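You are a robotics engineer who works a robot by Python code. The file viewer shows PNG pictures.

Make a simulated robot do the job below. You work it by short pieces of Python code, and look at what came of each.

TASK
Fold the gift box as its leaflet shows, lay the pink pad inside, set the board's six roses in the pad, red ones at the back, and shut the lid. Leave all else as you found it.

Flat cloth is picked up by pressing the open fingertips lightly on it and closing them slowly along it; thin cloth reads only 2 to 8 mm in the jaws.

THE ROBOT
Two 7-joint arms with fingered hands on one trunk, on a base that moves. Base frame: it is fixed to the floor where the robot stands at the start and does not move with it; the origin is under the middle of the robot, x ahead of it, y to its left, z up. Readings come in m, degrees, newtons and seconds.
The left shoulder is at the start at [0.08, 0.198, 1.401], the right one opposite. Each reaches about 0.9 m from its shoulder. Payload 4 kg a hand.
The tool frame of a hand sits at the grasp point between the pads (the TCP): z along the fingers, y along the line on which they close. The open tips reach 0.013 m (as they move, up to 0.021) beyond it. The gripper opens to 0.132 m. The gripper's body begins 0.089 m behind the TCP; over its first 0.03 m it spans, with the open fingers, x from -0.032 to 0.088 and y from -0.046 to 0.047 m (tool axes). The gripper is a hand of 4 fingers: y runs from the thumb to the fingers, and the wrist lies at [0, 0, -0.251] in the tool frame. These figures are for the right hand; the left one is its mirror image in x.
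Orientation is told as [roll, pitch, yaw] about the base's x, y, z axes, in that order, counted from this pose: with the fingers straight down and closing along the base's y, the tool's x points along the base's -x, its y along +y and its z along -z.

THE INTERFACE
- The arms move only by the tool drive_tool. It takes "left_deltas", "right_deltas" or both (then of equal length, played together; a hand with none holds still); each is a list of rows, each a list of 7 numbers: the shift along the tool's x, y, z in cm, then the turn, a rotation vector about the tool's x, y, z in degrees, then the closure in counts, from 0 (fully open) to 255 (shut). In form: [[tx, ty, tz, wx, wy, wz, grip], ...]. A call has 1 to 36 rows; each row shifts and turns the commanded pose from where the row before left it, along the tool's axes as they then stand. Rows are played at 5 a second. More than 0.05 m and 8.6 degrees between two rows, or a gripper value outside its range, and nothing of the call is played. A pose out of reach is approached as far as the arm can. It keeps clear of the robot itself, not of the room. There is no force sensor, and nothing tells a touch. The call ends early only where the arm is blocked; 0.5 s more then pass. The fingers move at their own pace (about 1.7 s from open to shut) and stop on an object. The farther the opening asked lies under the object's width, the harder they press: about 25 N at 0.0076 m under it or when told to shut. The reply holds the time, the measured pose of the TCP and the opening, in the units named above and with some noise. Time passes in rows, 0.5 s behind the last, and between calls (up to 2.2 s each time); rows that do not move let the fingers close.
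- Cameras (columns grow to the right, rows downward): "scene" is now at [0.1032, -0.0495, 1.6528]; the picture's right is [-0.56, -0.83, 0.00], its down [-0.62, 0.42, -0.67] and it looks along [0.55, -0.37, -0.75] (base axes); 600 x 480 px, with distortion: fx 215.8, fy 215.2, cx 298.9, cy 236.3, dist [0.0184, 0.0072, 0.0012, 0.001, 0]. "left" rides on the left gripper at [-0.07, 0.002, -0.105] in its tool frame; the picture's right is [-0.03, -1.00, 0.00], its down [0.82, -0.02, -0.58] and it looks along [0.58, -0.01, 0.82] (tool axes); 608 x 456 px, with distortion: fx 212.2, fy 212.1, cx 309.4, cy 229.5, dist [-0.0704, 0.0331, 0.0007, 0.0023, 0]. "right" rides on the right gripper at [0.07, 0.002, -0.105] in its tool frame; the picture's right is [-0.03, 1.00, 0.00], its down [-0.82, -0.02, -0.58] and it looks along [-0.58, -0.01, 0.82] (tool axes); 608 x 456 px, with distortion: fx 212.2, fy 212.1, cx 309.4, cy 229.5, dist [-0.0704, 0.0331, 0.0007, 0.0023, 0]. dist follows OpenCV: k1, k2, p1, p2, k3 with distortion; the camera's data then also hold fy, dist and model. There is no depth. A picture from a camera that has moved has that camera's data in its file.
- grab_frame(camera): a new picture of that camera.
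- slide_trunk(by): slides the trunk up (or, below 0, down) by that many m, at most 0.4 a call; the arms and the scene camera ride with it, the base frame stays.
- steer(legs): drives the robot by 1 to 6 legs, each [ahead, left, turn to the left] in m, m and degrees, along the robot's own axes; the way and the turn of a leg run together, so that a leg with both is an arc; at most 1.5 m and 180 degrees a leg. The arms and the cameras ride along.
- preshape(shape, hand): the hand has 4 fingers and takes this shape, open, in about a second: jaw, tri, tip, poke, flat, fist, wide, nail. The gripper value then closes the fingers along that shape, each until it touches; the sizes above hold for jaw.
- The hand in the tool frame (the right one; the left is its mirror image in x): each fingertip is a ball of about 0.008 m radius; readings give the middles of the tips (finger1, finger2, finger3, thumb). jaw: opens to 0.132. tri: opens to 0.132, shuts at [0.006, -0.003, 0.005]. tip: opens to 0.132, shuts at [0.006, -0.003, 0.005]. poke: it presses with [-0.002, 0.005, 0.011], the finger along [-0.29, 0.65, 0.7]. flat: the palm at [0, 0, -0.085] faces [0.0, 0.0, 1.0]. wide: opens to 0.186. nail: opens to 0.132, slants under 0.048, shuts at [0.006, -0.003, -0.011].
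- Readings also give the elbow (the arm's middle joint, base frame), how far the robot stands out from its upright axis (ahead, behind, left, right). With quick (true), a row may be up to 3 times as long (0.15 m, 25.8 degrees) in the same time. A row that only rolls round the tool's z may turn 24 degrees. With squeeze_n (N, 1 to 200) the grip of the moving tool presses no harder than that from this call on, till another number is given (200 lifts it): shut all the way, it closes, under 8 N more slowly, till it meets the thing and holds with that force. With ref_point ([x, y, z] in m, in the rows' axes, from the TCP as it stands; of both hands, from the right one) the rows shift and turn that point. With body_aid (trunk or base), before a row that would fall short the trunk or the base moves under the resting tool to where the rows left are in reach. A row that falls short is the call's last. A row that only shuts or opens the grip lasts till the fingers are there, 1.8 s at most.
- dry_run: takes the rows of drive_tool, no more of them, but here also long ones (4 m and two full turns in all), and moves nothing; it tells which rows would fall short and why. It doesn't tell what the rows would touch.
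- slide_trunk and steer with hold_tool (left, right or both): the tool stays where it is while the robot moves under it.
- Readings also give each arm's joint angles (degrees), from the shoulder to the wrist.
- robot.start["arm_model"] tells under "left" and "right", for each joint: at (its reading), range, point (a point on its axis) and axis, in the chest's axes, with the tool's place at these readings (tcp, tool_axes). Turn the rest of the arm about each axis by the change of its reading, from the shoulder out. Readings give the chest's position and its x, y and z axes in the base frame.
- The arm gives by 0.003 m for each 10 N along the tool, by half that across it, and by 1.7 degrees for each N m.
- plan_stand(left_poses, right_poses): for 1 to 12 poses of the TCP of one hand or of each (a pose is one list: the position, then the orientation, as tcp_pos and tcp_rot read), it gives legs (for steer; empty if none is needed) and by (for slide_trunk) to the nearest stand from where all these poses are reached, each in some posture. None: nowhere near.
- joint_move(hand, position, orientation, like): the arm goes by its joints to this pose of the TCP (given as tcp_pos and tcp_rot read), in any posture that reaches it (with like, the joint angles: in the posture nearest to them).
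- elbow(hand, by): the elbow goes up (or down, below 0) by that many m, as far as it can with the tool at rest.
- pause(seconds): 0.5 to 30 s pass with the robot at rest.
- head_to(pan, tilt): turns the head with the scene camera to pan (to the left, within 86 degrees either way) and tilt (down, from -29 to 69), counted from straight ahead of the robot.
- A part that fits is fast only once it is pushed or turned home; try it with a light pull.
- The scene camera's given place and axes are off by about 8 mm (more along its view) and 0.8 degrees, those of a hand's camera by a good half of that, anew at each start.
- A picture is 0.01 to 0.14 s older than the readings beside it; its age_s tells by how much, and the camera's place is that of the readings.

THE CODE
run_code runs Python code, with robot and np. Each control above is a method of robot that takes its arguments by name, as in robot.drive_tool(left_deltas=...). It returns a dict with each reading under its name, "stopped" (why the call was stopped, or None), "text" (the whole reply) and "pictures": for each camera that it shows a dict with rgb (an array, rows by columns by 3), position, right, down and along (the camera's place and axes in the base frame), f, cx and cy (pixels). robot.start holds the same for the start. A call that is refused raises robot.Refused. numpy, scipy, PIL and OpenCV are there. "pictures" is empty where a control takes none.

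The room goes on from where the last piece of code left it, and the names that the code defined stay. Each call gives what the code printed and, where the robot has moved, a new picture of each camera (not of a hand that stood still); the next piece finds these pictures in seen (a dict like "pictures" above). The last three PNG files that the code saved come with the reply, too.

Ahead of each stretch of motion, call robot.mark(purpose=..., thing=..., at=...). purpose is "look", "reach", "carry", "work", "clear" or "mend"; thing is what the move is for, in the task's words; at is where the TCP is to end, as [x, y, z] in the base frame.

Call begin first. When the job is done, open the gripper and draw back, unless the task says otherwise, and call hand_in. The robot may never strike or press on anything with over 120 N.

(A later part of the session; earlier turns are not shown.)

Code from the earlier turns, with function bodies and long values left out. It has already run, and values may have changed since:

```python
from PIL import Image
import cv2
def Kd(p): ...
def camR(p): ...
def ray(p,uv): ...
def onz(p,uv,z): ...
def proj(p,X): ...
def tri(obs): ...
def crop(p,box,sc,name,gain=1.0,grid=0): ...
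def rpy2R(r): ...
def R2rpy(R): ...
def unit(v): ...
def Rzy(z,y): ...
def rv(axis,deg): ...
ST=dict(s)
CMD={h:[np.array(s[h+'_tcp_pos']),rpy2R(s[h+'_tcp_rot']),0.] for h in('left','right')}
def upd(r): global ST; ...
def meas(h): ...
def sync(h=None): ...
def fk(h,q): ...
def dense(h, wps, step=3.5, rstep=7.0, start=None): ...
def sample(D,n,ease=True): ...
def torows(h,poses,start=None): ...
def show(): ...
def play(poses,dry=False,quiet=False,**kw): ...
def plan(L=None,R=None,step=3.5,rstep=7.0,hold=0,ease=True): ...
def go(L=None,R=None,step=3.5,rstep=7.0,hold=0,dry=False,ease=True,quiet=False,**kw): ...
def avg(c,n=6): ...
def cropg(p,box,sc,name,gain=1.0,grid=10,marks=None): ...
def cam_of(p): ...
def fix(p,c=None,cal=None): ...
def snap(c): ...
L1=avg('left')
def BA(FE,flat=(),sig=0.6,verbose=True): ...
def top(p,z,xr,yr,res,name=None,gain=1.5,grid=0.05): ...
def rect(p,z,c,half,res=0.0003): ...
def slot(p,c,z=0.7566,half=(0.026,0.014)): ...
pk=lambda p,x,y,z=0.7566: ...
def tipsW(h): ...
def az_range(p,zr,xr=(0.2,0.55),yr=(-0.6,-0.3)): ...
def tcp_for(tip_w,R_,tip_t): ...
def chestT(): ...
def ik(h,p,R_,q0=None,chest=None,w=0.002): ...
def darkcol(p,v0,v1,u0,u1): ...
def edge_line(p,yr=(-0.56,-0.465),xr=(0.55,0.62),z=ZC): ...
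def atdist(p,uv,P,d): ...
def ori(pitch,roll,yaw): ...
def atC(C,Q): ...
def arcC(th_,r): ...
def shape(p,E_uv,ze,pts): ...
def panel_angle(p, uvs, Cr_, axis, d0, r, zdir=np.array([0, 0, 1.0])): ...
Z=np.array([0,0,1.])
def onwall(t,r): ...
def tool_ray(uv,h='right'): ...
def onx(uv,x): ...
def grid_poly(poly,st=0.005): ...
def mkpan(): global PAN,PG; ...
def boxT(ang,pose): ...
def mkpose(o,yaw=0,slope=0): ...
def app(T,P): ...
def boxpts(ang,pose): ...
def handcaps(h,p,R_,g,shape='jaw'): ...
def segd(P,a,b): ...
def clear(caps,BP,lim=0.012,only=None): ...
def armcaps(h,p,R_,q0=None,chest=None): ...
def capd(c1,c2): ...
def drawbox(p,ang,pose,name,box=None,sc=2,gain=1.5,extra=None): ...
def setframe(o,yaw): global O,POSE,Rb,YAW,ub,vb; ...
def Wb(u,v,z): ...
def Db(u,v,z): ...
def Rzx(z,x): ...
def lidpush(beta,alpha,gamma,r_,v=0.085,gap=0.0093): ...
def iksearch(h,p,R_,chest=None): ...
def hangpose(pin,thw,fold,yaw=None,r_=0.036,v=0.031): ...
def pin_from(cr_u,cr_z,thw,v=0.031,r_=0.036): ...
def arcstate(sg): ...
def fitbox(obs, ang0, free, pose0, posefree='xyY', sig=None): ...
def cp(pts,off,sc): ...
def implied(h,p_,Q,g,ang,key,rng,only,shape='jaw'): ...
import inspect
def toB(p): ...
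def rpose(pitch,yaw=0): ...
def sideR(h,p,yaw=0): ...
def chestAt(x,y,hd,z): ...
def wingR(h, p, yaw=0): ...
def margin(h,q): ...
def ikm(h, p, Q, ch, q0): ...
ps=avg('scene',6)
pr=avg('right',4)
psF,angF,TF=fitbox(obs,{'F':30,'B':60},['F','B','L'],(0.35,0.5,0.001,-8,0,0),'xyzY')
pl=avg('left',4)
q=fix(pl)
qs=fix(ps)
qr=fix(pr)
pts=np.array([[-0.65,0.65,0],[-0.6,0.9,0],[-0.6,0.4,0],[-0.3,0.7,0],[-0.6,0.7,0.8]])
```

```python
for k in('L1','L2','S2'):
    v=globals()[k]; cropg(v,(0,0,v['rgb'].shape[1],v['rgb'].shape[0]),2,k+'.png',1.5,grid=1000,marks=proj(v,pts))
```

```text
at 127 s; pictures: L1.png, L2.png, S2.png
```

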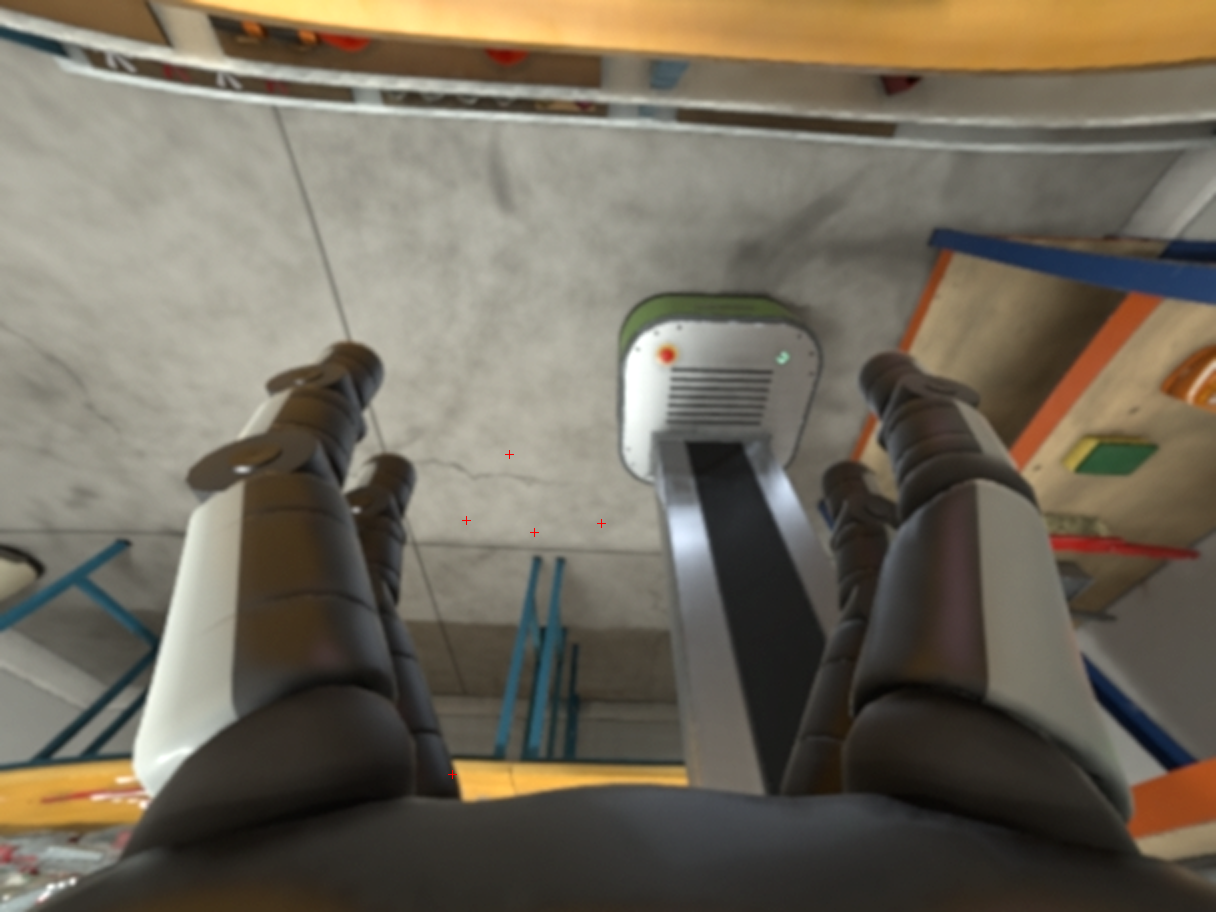

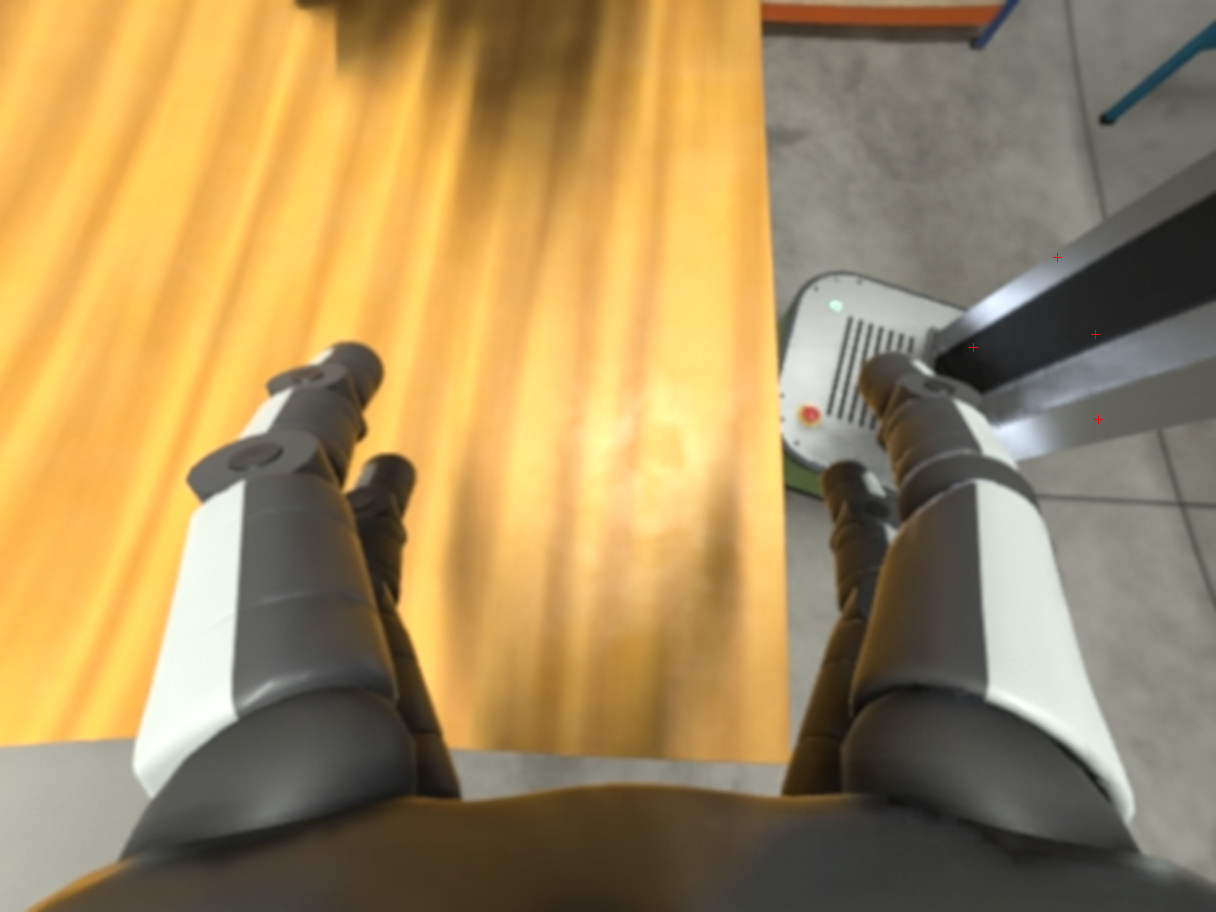

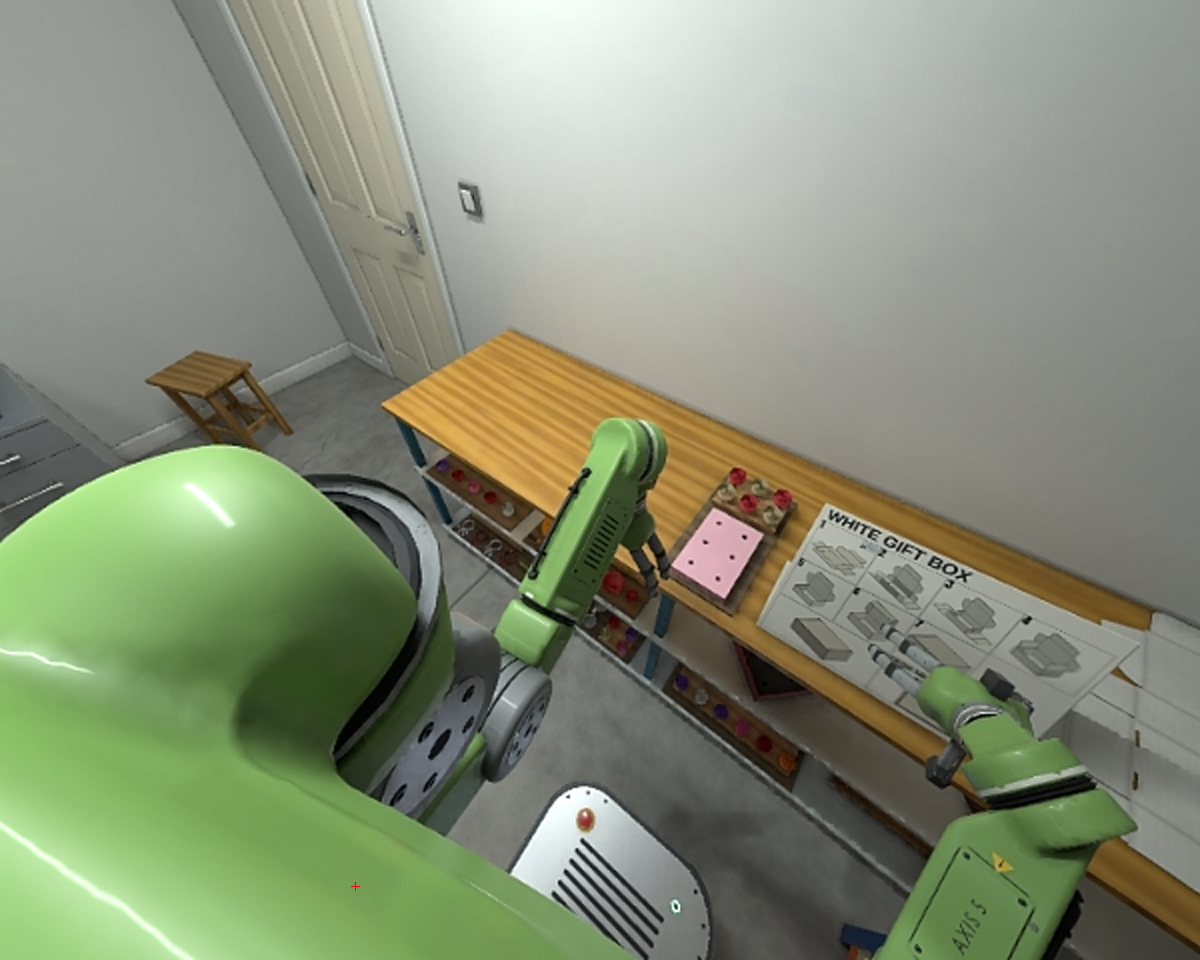

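```python
print(onz(L1,[(269,279),(280,279),(61,271)],0).round(2))
for z in(0.7,0.75,0.8,0.9): print(z,onz(L1,[(250,380),(330,382),(30,381)],z).round(2).tolist())
uF=TF[:3,0]; vF=TF[:3,1]; oF=np.array([0.340,0.418,0.0013])
def pinchR(e,u_,v_,roll=0):
    a=np.radians(e); z=np.cos(a)*u_-np.sin(a)*Z; y=np.sin(a)*u_+np.cos(a)*Z
    return rv(y,roll)@Rzy(z,y)
pg=oF+0.055*(-np.cos(np.radians(37))*uF+np.sin(np.radians(37))*Z)
print(pg)
for bx,by,hd,cz in[(-0.33,0.70,-10,0.62),(-0.30,0.72,-10,0.64),(-0.28,0.78,-10,0.62),(-0.25,0.85,-15,0.62)]:
    ch=chestAt(bx,by,hd,cz); print(bx,by,hd,cz)
    for n,p,Q in[('pre',pg+[-.08,.02,.12],pinchR(55,uF,vF)),('grasp',pg,pinchR(55,uF,vF)),('back',np.array([0.12,0.45,0.26]),pinchR(55,uF,vF)),('up',np.array([0.12,0.45,0.40]),pinchR(50,uF,vF)),('up2',np.array([0.14,0.42,0.40]),pinchR(35,uF,vF))]:
        out=[]
        for q0 in([0,20,20,55,90,-110,150],[0,20,20,55,90,-110,-150],[0,20,20,55,-90,110,150]):
            q,e=ikm('right',p,Q,ch,np.array(q0,float)); out.append((q.round(0).astype(int).tolist(),round(e,1)))
        print('   ',n,out)
```

```text
[[-0.8   0.65  0.  ]
 [-0.8   0.56  0.  ]
 [-0.77  2.31  0.  ]]
0.7 [[-0.82, 0.65, 0.7], [-0.82, 0.22, 0.7], [-0.79, 1.75, 0.7]]
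0.75 [[-0.66, 0.61, 0.75], [-0.67, 0.23, 0.75], [-0.64, 1.59, 0.75]]
0.8 [[-0.51, 0.58, 0.8], [-0.52, 0.25, 0.8], [-0.5, 1.43, 0.8]]
0.9 [[-0.21, 0.51, 0.9], [-0.22, 0.28, 0.9], [-0.2, 1.11, 0.9]]
[0.2972 0.4277 0.0344]
-0.33 0.7 -10 0.62
    pre [([-7, -4, 18, 94, 20, -88, 36], np.float64(0.0)), ([-7, -11, 31, 86, 19, -85, 35], np.float64(0.0)), ([4, -40, 95, 21, -164, 41, 147], np.float64(35.6))]
    grasp [([-5, 19, 1, 62, 9, -56, 26], np.float64(0.0)), ([-5, 6, 37, 31, 5, -46, 24], np.float64(0.0)), ([1, 5, 54, 2, -164, 26, 154], np.float64(20.1))]
    back [([-7, -19, 27, 120, 33, -116, 46], np.float64(0.0)), ([-7, -19, 28, 120, 33, -116, 46], np.float64(0.0)), ([15, -66, 84, 78, -164, 65, 135], np.float64(49.2))]
    up [([-8, -25, 60, 112, 46, -139, 59], np.float64(0.0)), ([-8, -33, 70, 106, 41, -131, 54], np.float64(0.0)), ([21, -66, 84, 98, -164, 81, 132], np.float64(57.6))]
    up2 [([-2, -28, 48, 122, 29, -105, 36], np.float64(0.0)), ([-2, -28, 48, 122, 29, -105, 36], np.float64(0.0)), ([18, -66, 82, 98, -164, 66, 136], np.float64(38.7))]
-0.3 0.72 -10 0.64
    pre [([-4, -12, 22, 94, 20, -83, 31], np.float64(0.0)), ([-4, -15, 29, 90, 19, -81, 30], np.float64(0.0)), ([7, -47, 95, 25, -164, 40, 145], np.float64(30.1))]
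    grasp [([-2, 7, 19, 52, 9, -50, 21], np.float64(0.0)), ([-2, 2, 35, 37, 7, -45, 20], np.float64(0.0)), ([3, 0, 57, 2, -164, 25, 153], np.float64(16.1))]
    back [([-2, -27, 30, 122, 32, -108, 39], np.float64(0.0)), ([-2, -27, 29, 122, 32, -108, 39], np.float64(0.0)), ([20, -66, 73, 89, -164, 66, 131], np.float64(43.2))]
    up [([-2, -28, 53, 122, 49, -137, 55], np.float64(0.0)), ([-2, -41, 68, 113, 41, -125, 47], np.float64(0.0)), ([27, -66, 72, 109, -164, 83, 128], np.float64(52.3))]
    up2 [([4, -41, 53, 122, 30, -95, 27], np.float64(0.0)), ([4, -41, 53, 122, 30, -95, 27], np.float64(0.0)), ([23, -66, 73, 107, -164, 68, 132], np.float64(32.1))]
-0.28 0.78 -10 0.62
    pre [([7, -9, 16, 103, 29, -89, 22], np.float64(0.0)), ([7, -17, 31, 93, 27, -86, 21], np.float64(0.0)), ([16, -50, 95, 33, -164, 47, 136], np.float64(25.8))]
    grasp [([6, 3, 21, 58, 18, -56, 10], np.float64(0.0)), ([6, 1, 28, 53, 17, -54, 9], np.float64(0.0)), ([10, -6, 66, 2, -164, 30, 145], np.float64(11.9))]
    back [([13, -32, 39, 119, 42, -112, 28], np.float64(0.0)), ([13, -28, 34, 122, 44, -114, 29], np.float64(0.0)), ([32, -66, 74, 91, -164, 74, 120], np.float64(37.5))]
    up [([14, -33, 63, 117, 61, -139, 47], np.float64(0.0)), ([14, -39, 70, 113, 57, -133, 42], np.float64(0.0)), ([38, -66, 78, 107, -164, 92, 119], np.float64(44.4))]
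    up2 [([22, -38, 55, 122, 48, -104, 20], np.float64(0.0)), ([22, -41, 58, 120, 47, -101, 18], np.float64(0.0)), ([34, -66, 80, 104, -164, 78, 124], np.float64(22.7))]
-0.25 0.85 -15 0.62
    pre [([13, -12, 27, 93, 35, -88, 10], np.float64(0.0)), ([13, -19, 40, 84, 34, -84, 8], np.float64(0.0)), ([20, -44, 95, 28, -164, 52, 127], np.float64(20.0))]
    grasp [([11, 8, 16, 58, 25, -57, -2], np.float64(0.0)), ([11, 4, 26, 50, 25, -54, -3], np.float64(0.0)), ([13, -1, 61, 2, -164, 34, 138], np.float64(6.7))]
    back [([23, -30, 44, 111, 51, -113, 17], np.float64(0.0)), ([23, -27, 38, 115, 53, -116, 18], np.float64(0.0)), ([36, -66, 89, 74, -164, 78, 111], np.float64(32.1))]
    up [([25, -30, 66, 110, 71, -139, 38], np.float64(0.0)), ([25, -34, 70, 107, 68, -135, 34], np.float64(0.0)), ([42, -66, 92, 91, -164, 95, 111], np.float64(36.6))]
    up2 [([32, -28, 52, 117, 63, -110, 15], np.float64(0.0)), ([32, -41, 67, 107, 59, -102, 8], np.float64(0.0)), ([38, -66, 93, 89, -164, 83, 117], np.float64(12.8))]
at 127 s; pictures: none, as the robot has not moved
```

```python
robot.mark(purpose='mend',thing='gift box fallen on the floor',at=pg.tolist())
b=np.array(ST['robot x, y, heading']); d=rv(Z,-b[2])[:2,:2]@(np.array([-0.25,0.85])-b[:2])
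r=upd(robot.steer(legs=[[float(d[0]),float(d[1]),0.0]])); print(r['stopped']); sync(); show()
print(ST['stands out'],ST['trunk travel left (down, up)'])
ps=avg('scene',4)
```

```text
None
left [0.2578 0.7309 0.8325] [ 63.2  47.  125.3] open 0.0 err mm [0. 0. 0.] deg 0.0 q [8.3, 27.0, 8.1, 62.4, 139.9, -155.1, -74.4]
right [0.195  0.3271 0.9126] [ 25.1   0.  -87.4] open 0.0003 err mm [0. 0. 0.] deg 0.0 q [26.5, 8.7, 58.8, 61.7, 143.2, 143.1, 86.2]
t 130.4 base [-0.2494, 0.8552, -18.5] chest [-0.2454, 0.8552, 1.1738]
[0.646, 0.275, 0.332, 0.457] [-0.584, 0.256]
at 130 s; pictures: scene, right, left
```

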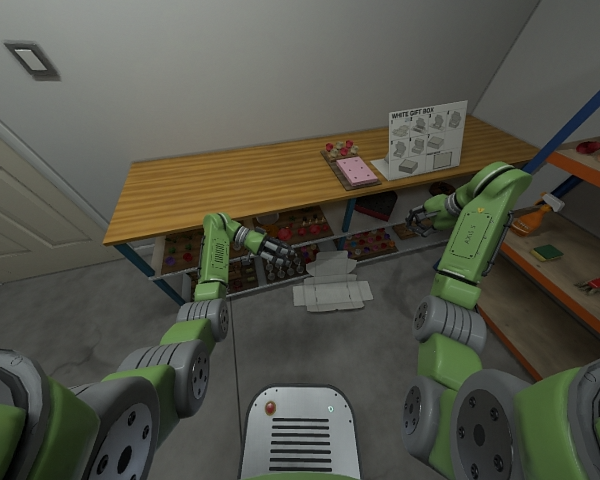

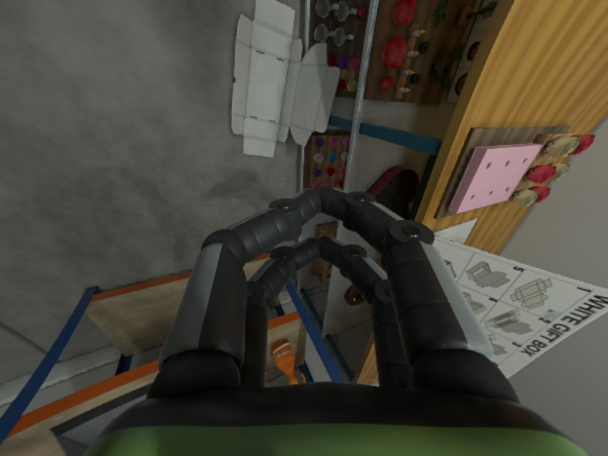

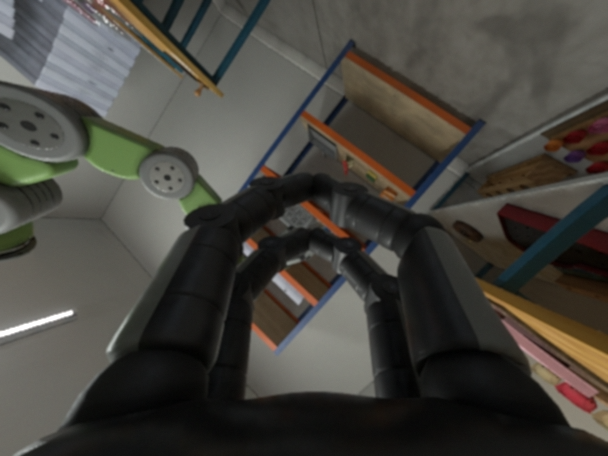

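```python
r=upd(robot.slide_trunk(by=-0.4)); print(r['stopped'])
r=upd(robot.slide_trunk(by=-0.11)); print(r['stopped']); sync(); show()
Qg=pinchR(55,uF,vF); ppre=pg-0.13*Qg[:,2]+Z*0.02
q,e=ikm('right',ppre,Qg,chestT(),np.array([13,-12,27,93,35,-88,10.])); print(q.round(0),e,ppre)
ps=avg('scene',4); pr=avg('right',3)
drawbox(ps,angF,TF,'s.png',(230,180,450,380),5,1.5)
```

```text
None
None
left [0.2579 0.7322 0.3224] [ 63.2  47.  125.2] open 0.0 err mm [0. 0. 0.] deg 0.0 q [8.3, 27.7, 6.7, 62.9, 139.9, -155.1, -74.5]
right [0.1944 0.3268 0.4041] [ 25.1   0.  -87.4] open 0.0003 err mm [0. 0. 0.] deg 0.0 q [26.5, 8.9, 58.5, 61.8, 143.3, 142.9, 86.3]
t 137.8 base [-0.2493, 0.8552, -18.5] chest [-0.2476, 0.8557, 0.6658]
[  9.  -9.  25.  84.  32. -78.   6.] 4.672528255543494e-13 [0.2245 0.4443 0.1609]
at 138 s; pictures: scene, right, left, s.png
```

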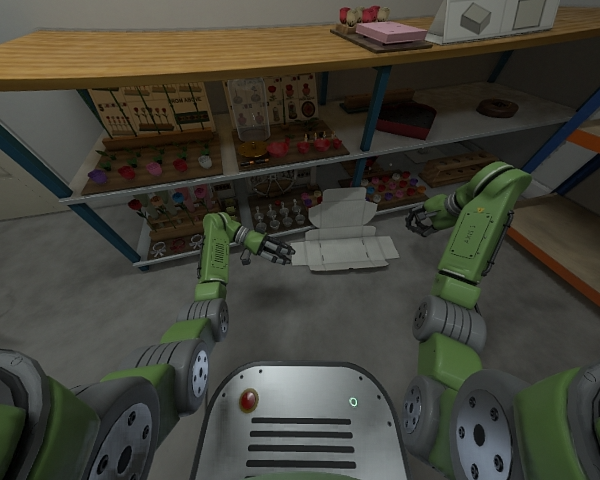

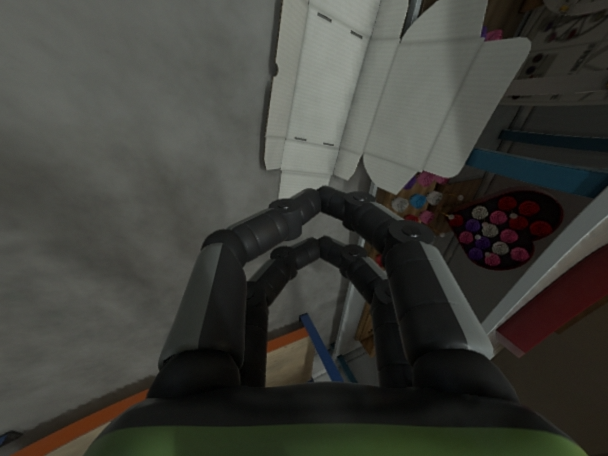

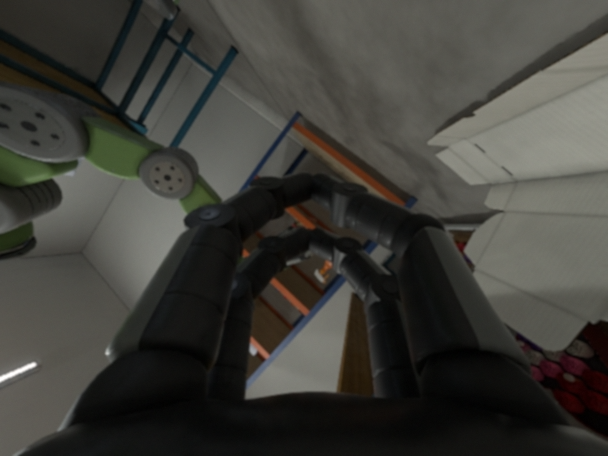

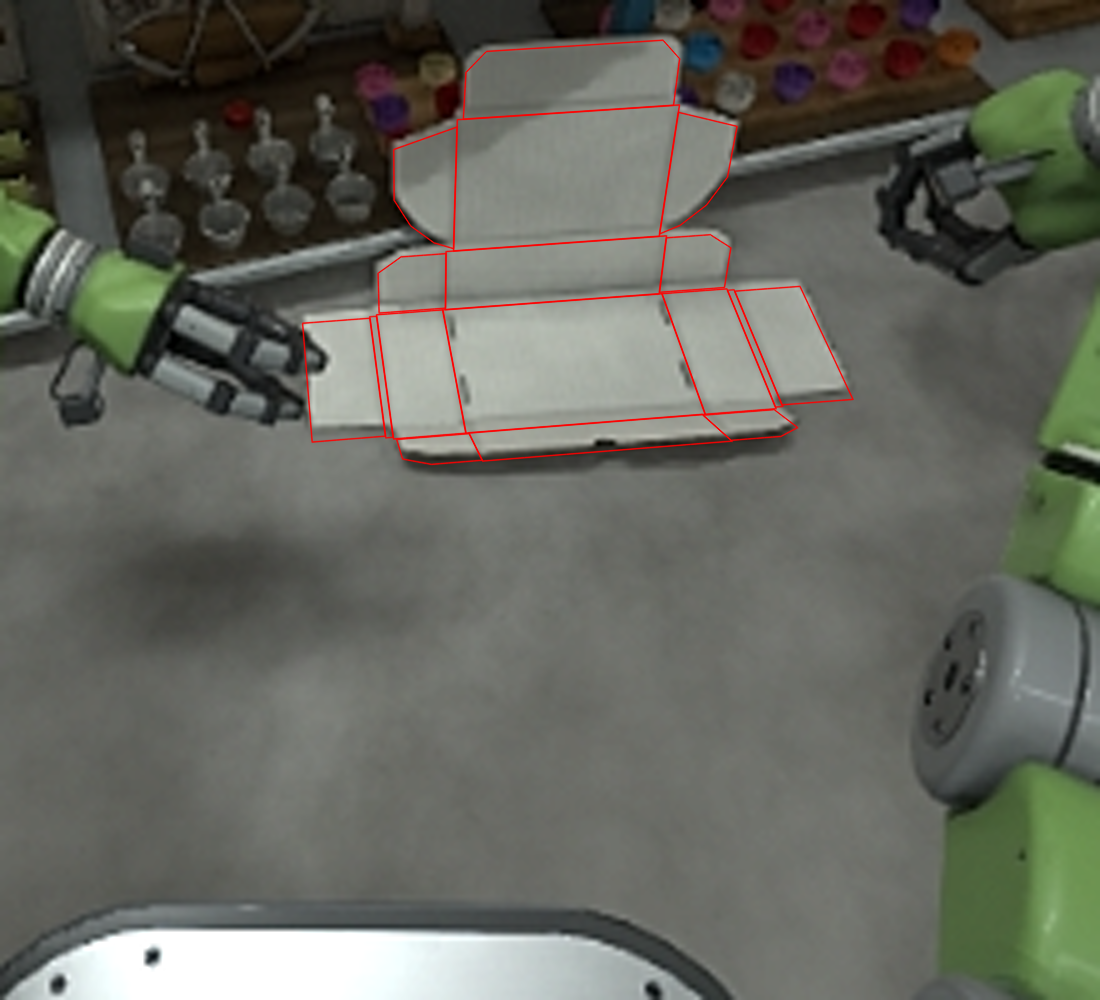

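```python
q0=np.array(ST['right_joint angles']); cp_,cR_=chestT()
way=np.array([cp_+cR_@fk('right',q0+(q-q0)*t)[0] for t in np.linspace(0,1,9)]); print(way.round(2).tolist())
assert way[:,0].max()<0.45 and way[:,2].min()>0.12 and way[:,1].max()<0.62
try:
    r=upd(robot.joint_move(hand='right',position=ppre.tolist(),orientation=R2rpy(Qg).tolist(),like=[float(x) for x in q])); print(r['stopped']); sync('right'); show()
except robot.Refused as ex: print('refused',ex)
ps=avg('scene',4); pr=avg('right',4); pl=avg('left',4)
cropg(pr,(150,0,608,340),2.6,'r.png',1.6,grid=20); cropg(pl,(400,20,608,360),3.4,'l.png',1.8,grid=20); cropg(ps,(270,170,420,300),8,'s.png',1.6)
```

```text
[[0.19, 0.33, 0.41], [0.15, 0.21, 0.39], [0.13, 0.13, 0.44], [0.14, 0.12, 0.52], [0.21, 0.17, 0.57], [0.29, 0.27, 0.55], [0.34, 0.36, 0.45], [0.33, 0.43, 0.3], [0.22, 0.44, 0.16]]
None
left [0.258  0.7323 0.3219] [ 63.2  47.  125.3] open 0.0 err mm [ 0.1  0.1 -0.5] deg 0.1 q [8.3, 27.6, 7.1, 63.2, 140.5, -155.5, -73.5]
right [0.2242 0.4442 0.1608] [  34.9    0.1 -102.8] open 0.0003 err mm [0. 0. 0.] deg 0.0 q [9.4, -12.8, 32.6, 80.0, 31.6, -78.0, 5.9]
t 143.1 base [-0.2493, 0.8552, -18.5] chest [-0.2479, 0.8558, 0.6616]
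at 143 s; pictures: scene, right, r.png, l.png, s.png
```

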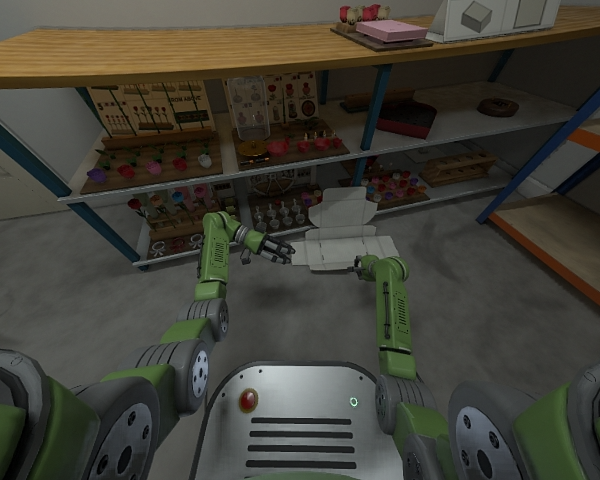

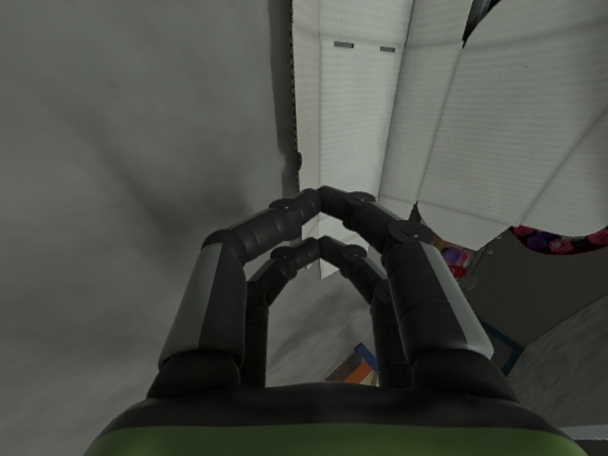

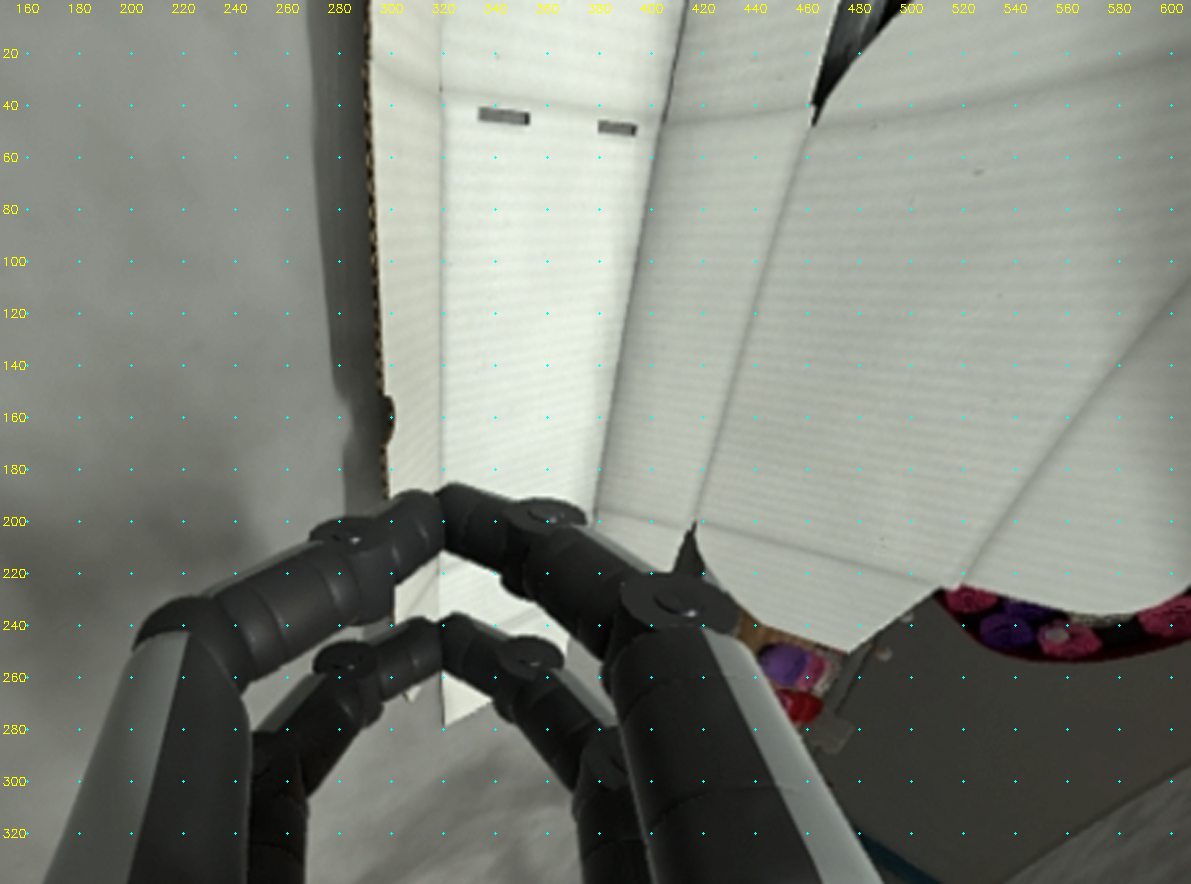

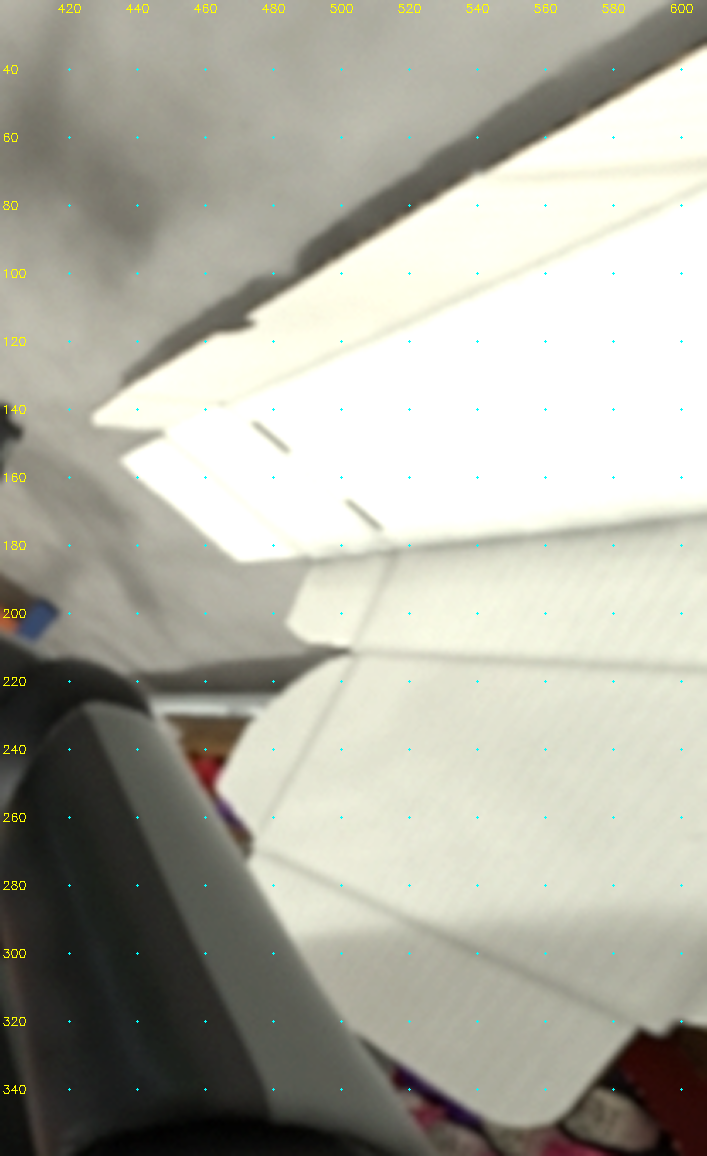

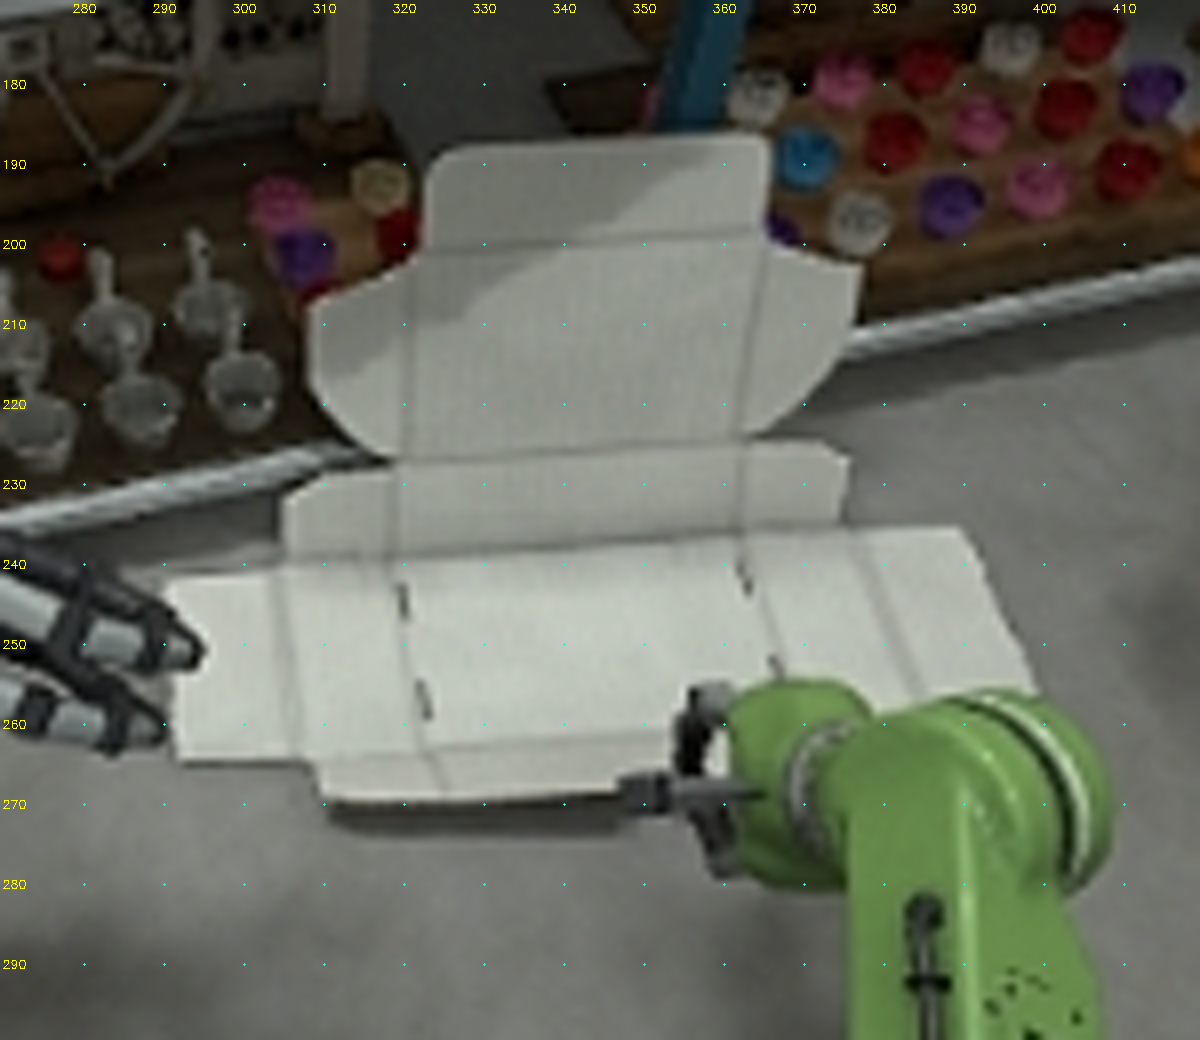

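```python
obs=[(pr,'base',(0,.122),(319.3,33.8)),(pr,'base',(.158,.122),(405,46.5)),(pr,'base',(.158,-.122),(378.5,197)),(pr,'base',(.038,.116),(343.3,44.3)),(pr,'base',(.120,.116),(386.7,48.8)),
(pr,'B',(.2305,.113),(462.5,47.5)),(pr,'B',(.2305,-.113),(416.3,200.5)),(pr,'F',(-.072,.119),(292.5,23)),(pr,'F',(-.072,0),(297.3,161)),(pr,'Ir',(.004,-.276),(320.3,278.5)),(pr,'Dr',(.3555,-.174),(475,250.5)),(pr,'L',(.3835,-.108),(519,224.5)),
(pl,'Ir',(.004,-.276),(435,154.5)),(pl,'Ir',(.154,-.276),(470,184.5)),(pl,'F',(-.072,.119),(541,71)),(pl,'base',(.158,-.122),(516,181.5)),(pl,'B',(.2305,-.113),(504,211))]
obs=[(a,b,c,np.array(d,float)) for a,b,c,d in obs]
psF,angF,TF=fitbox(obs,angF,['F','B','L'],psF,'xyzY')
psF2,angF2,TF2=fitbox(obs[:12],angF,['F','B','L'],psF,'xyzY')
drawbox(pr,angF2,TF2,'r.png',(200,0,608,340),2.6,1.5)
```

```text
pose [  0.3437   0.4172   0.0021 -13.1331   0.       0.    ] {'F': 34.8, 'B': 70.3, 'L': -0.9} res [0.7 1.  0.1 0.6 1.2 1.  1.9 0.3 1.9 3.1 3.9 0.2 1.5 1.  0.3 1.2 1.4]
pose [  0.3467   0.4171  -0.0006 -13.0861   0.       0.    ] {'F': 33.8, 'B': 67.3, 'L': 6.5} res [0.4 1.2 1.1 0.9 1.  1.7 0.5 0.5 0.7 1.4 2.8 0.9]
at 143 s; pictures: r.png
```

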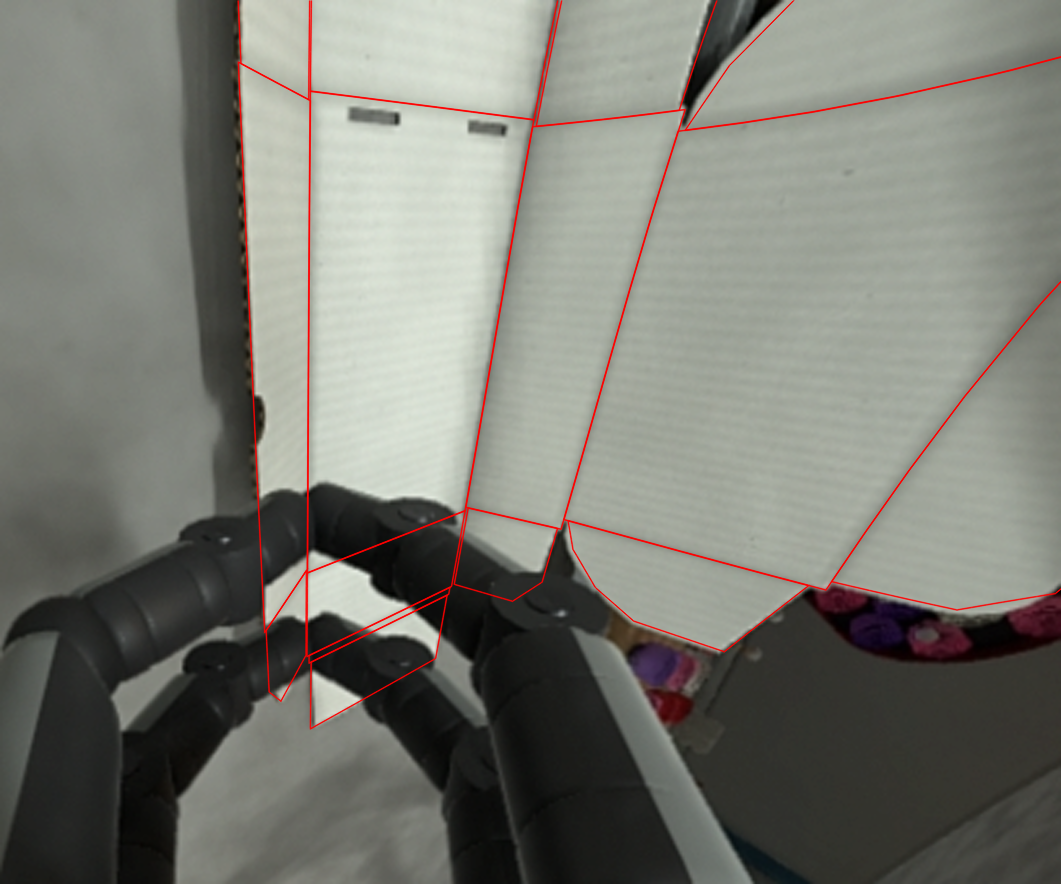

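```python
oF=np.array([0.345,0.417,0.0013]); TF=mkpose(oF,-13.1); uF=TF[:3,0].copy(); vF=TF[:3,1].copy()
eF=-np.cos(np.radians(34))*uF+np.sin(np.radians(34))*Z
Qg=pinchR(48,uF,vF); pg=oF+0.052*eF-0.005*Qg[:,2]
Rw=[(pg+0.06*eF+Z*.008,Qg,192),(pg+0.03*eF,Qg,192,2.0),(pg,Qg,192,1.2)]
for w in Rw:
    caps=handcaps('right',w[0],w[1],w[2]); print(min(min(a[2],b[2])-r_ for n,a,b,r_ in caps).round(4),clear(caps,boxpts({'F':34,'B':69,'L':2},TF),0.02,only=['F','base']))
r=go(R=Rw,dry=True)
robot.mark(purpose='mend',thing='gift box fallen on the floor',at=pg.tolist())
r=go(R=Rw,step=4)
pr=avg('right',3); drawbox(pr,{'F':34,'B':69,'L':2},TF,'r.png',(150,0,608,340),2.4,1.5)
```

```text
0.0477 {}
0.0229 {'F': (14.7, '-f3')}
0.0061 {'F': (14.3, '-t3')}
every row is in reach
right fingertips at the last pose, as now bent (base frame): [[0.312, 0.443, 0.034], [0.304, 0.408, 0.034], [0.296, 0.41, 0.029], [0.304, 0.445, 0.03]]
left [0.2575 0.7325 0.3221] [ 63.2  47.  125.3] open 0.0 err mm [-0.4  0.3 -0.3] deg 0.1 q [8.3, 27.5, 7.2, 63.2, 140.5, -155.5, -73.4]
right [0.2999 0.4272 0.0351] [  42.    -0.1 -103. ] open 0.0331 err mm [ 0.1 -0.3  1. ] deg 0.1 q [7.2, 13.0, 9.5, 48.3, 25.8, -35.2, -15.1]
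t 144.9 base [-0.2493, 0.8552, -18.5] chest [-0.2477, 0.8557, 0.6616]
at 145 s; pictures: scene, right, r.png
```

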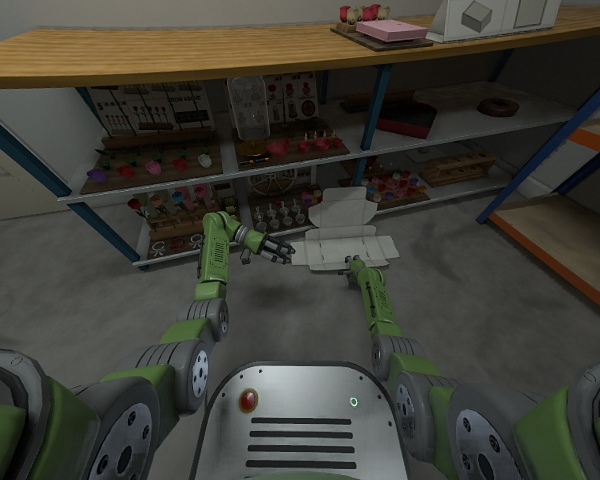

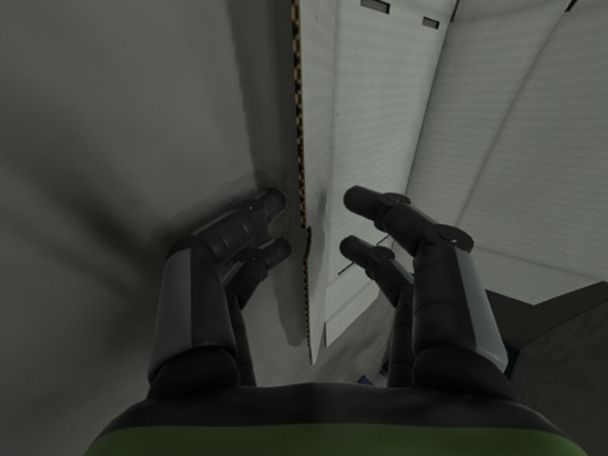

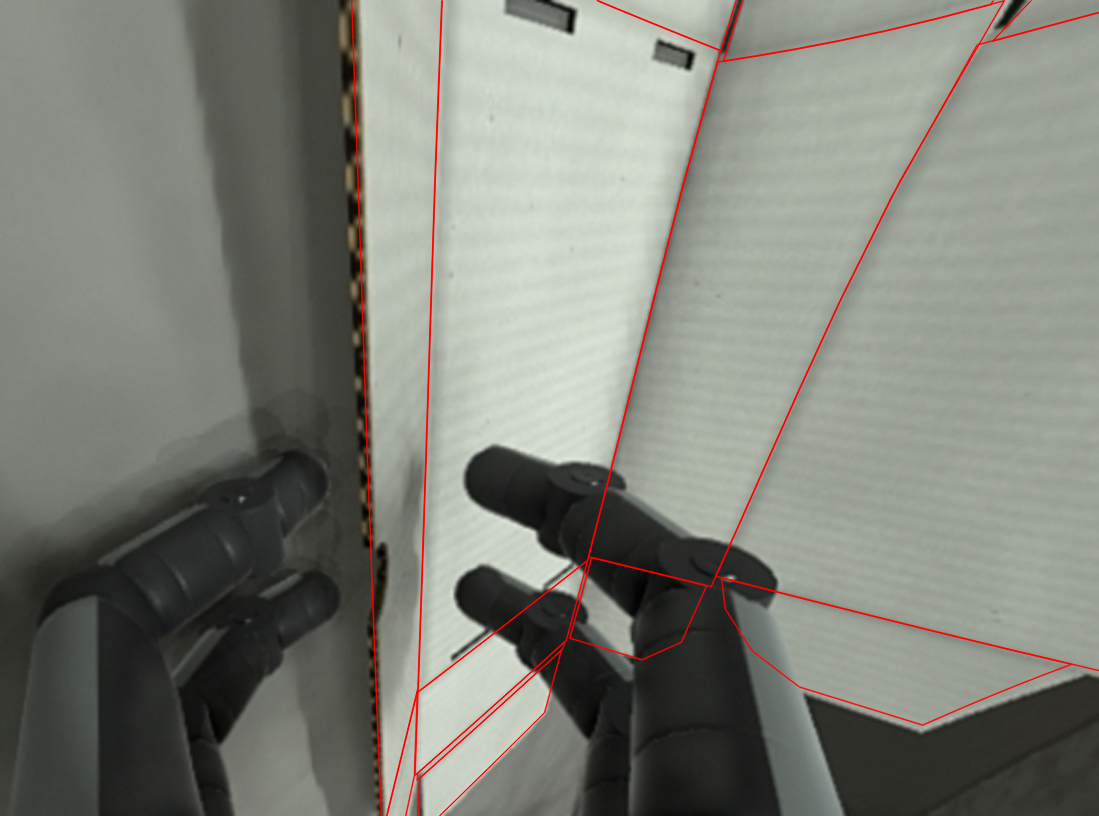

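```python
Rw=[(np.array([0.21,0.395,0.055]),pinchR(45,uF,vF),255),(np.array([0.14,0.36,0.11]),pinchR(38,uF,vF),255),(np.array([0.125,0.35,0.20]),pinchR(32,uF,vF),255),(np.array([0.125,0.35,0.35]),pinchR(30,uF,vF),255)]
q_=np.array(ST['right_joint angles'])
for w in Rw:
    q_,e,ea,_=ik('right',w[0],w[1],q_); print(q_.round(0),round(e,1))
r=go(R=Rw,dry=True)
if r['text'].startswith('every'):
    r=upd(robot.drive_tool(right_deltas=[[0,0,0,0,0,0,255],[0,0,0,0,0,0,255]],squeeze_n=200)); CMD['right'][2]=255
    print(ST['right_opening'],ST['right_fingertips'])
    robot.mark(purpose='mend',thing='gift box fallen on the floor',at=Rw[-1][0].tolist())
    r=go(R=Rw,step=3.0); print(ST['right_fingertips'])
```

```text
[ 19.  -4.  14.  67.  40. -45. -29.] 0.0
[ 34. -14.  17.  81.  57. -56. -44.] 0.0
[ 40. -21.  23.  93.  64. -67. -39.] 0.0
[ 40. -26.  40. 105.  66. -88. -15.] 0.0
every row is in reach
right fingertips at the last pose, as now bent (base frame): [[0.145, 0.364, 0.368], [0.137, 0.329, 0.368], [0.113, 0.335, 0.327], [0.122, 0.37, 0.327]]
0.002 [[0.0181, 0.0046, 0.0039], [-0.0184, 0.0052, 0.0045], [-0.0174, -0.0078, 0.0035], [0.0176, -0.0078, 0.0042]]
left [0.2574 0.7325 0.3222] [ 63.2  47.  125.3] open 0.0 err mm [-0.5  0.3 -0.2] deg 0.1 q [8.3, 27.6, 7.1, 63.1, 140.4, -155.5, -73.5]
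right [0.1255 0.3507 0.35  ] [  60.    -0.1 -102.9] open 0.0021 err mm [0.5 0.7 0. ] deg 0.2 q [40.3, -27.4, 42.1, 104.6, 65.8, -87.4, -15.3]
t 150.7 base [-0.2493, 0.8552, -18.5] chest [-0.2481, 0.8557, 0.6616]
[[0.0176, 0.0064, 0.0055], [-0.0178, 0.0059, 0.0049], [-0.0176, -0.0068, 0.003], [0.0182, -0.006, 0.0027]]
at 151 s; pictures: scene, right
```

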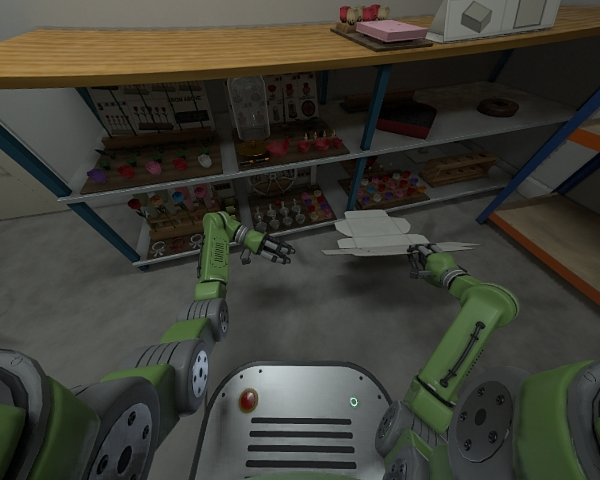

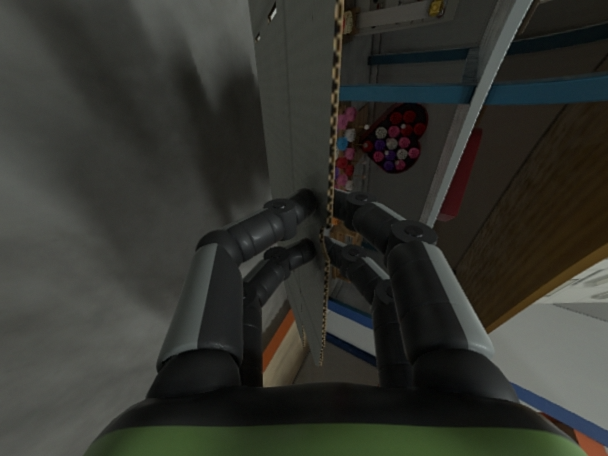

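```python
ps=avg('scene',5); pr=avg('right',3)
cropg(ps,(310,195,495,275),6.5,'s.png',1.6); cropg(pr,(230,0,400,380),3,'r.png',2.0,grid=20)
```

```text
at 151 s; pictures: s.png, r.png
```

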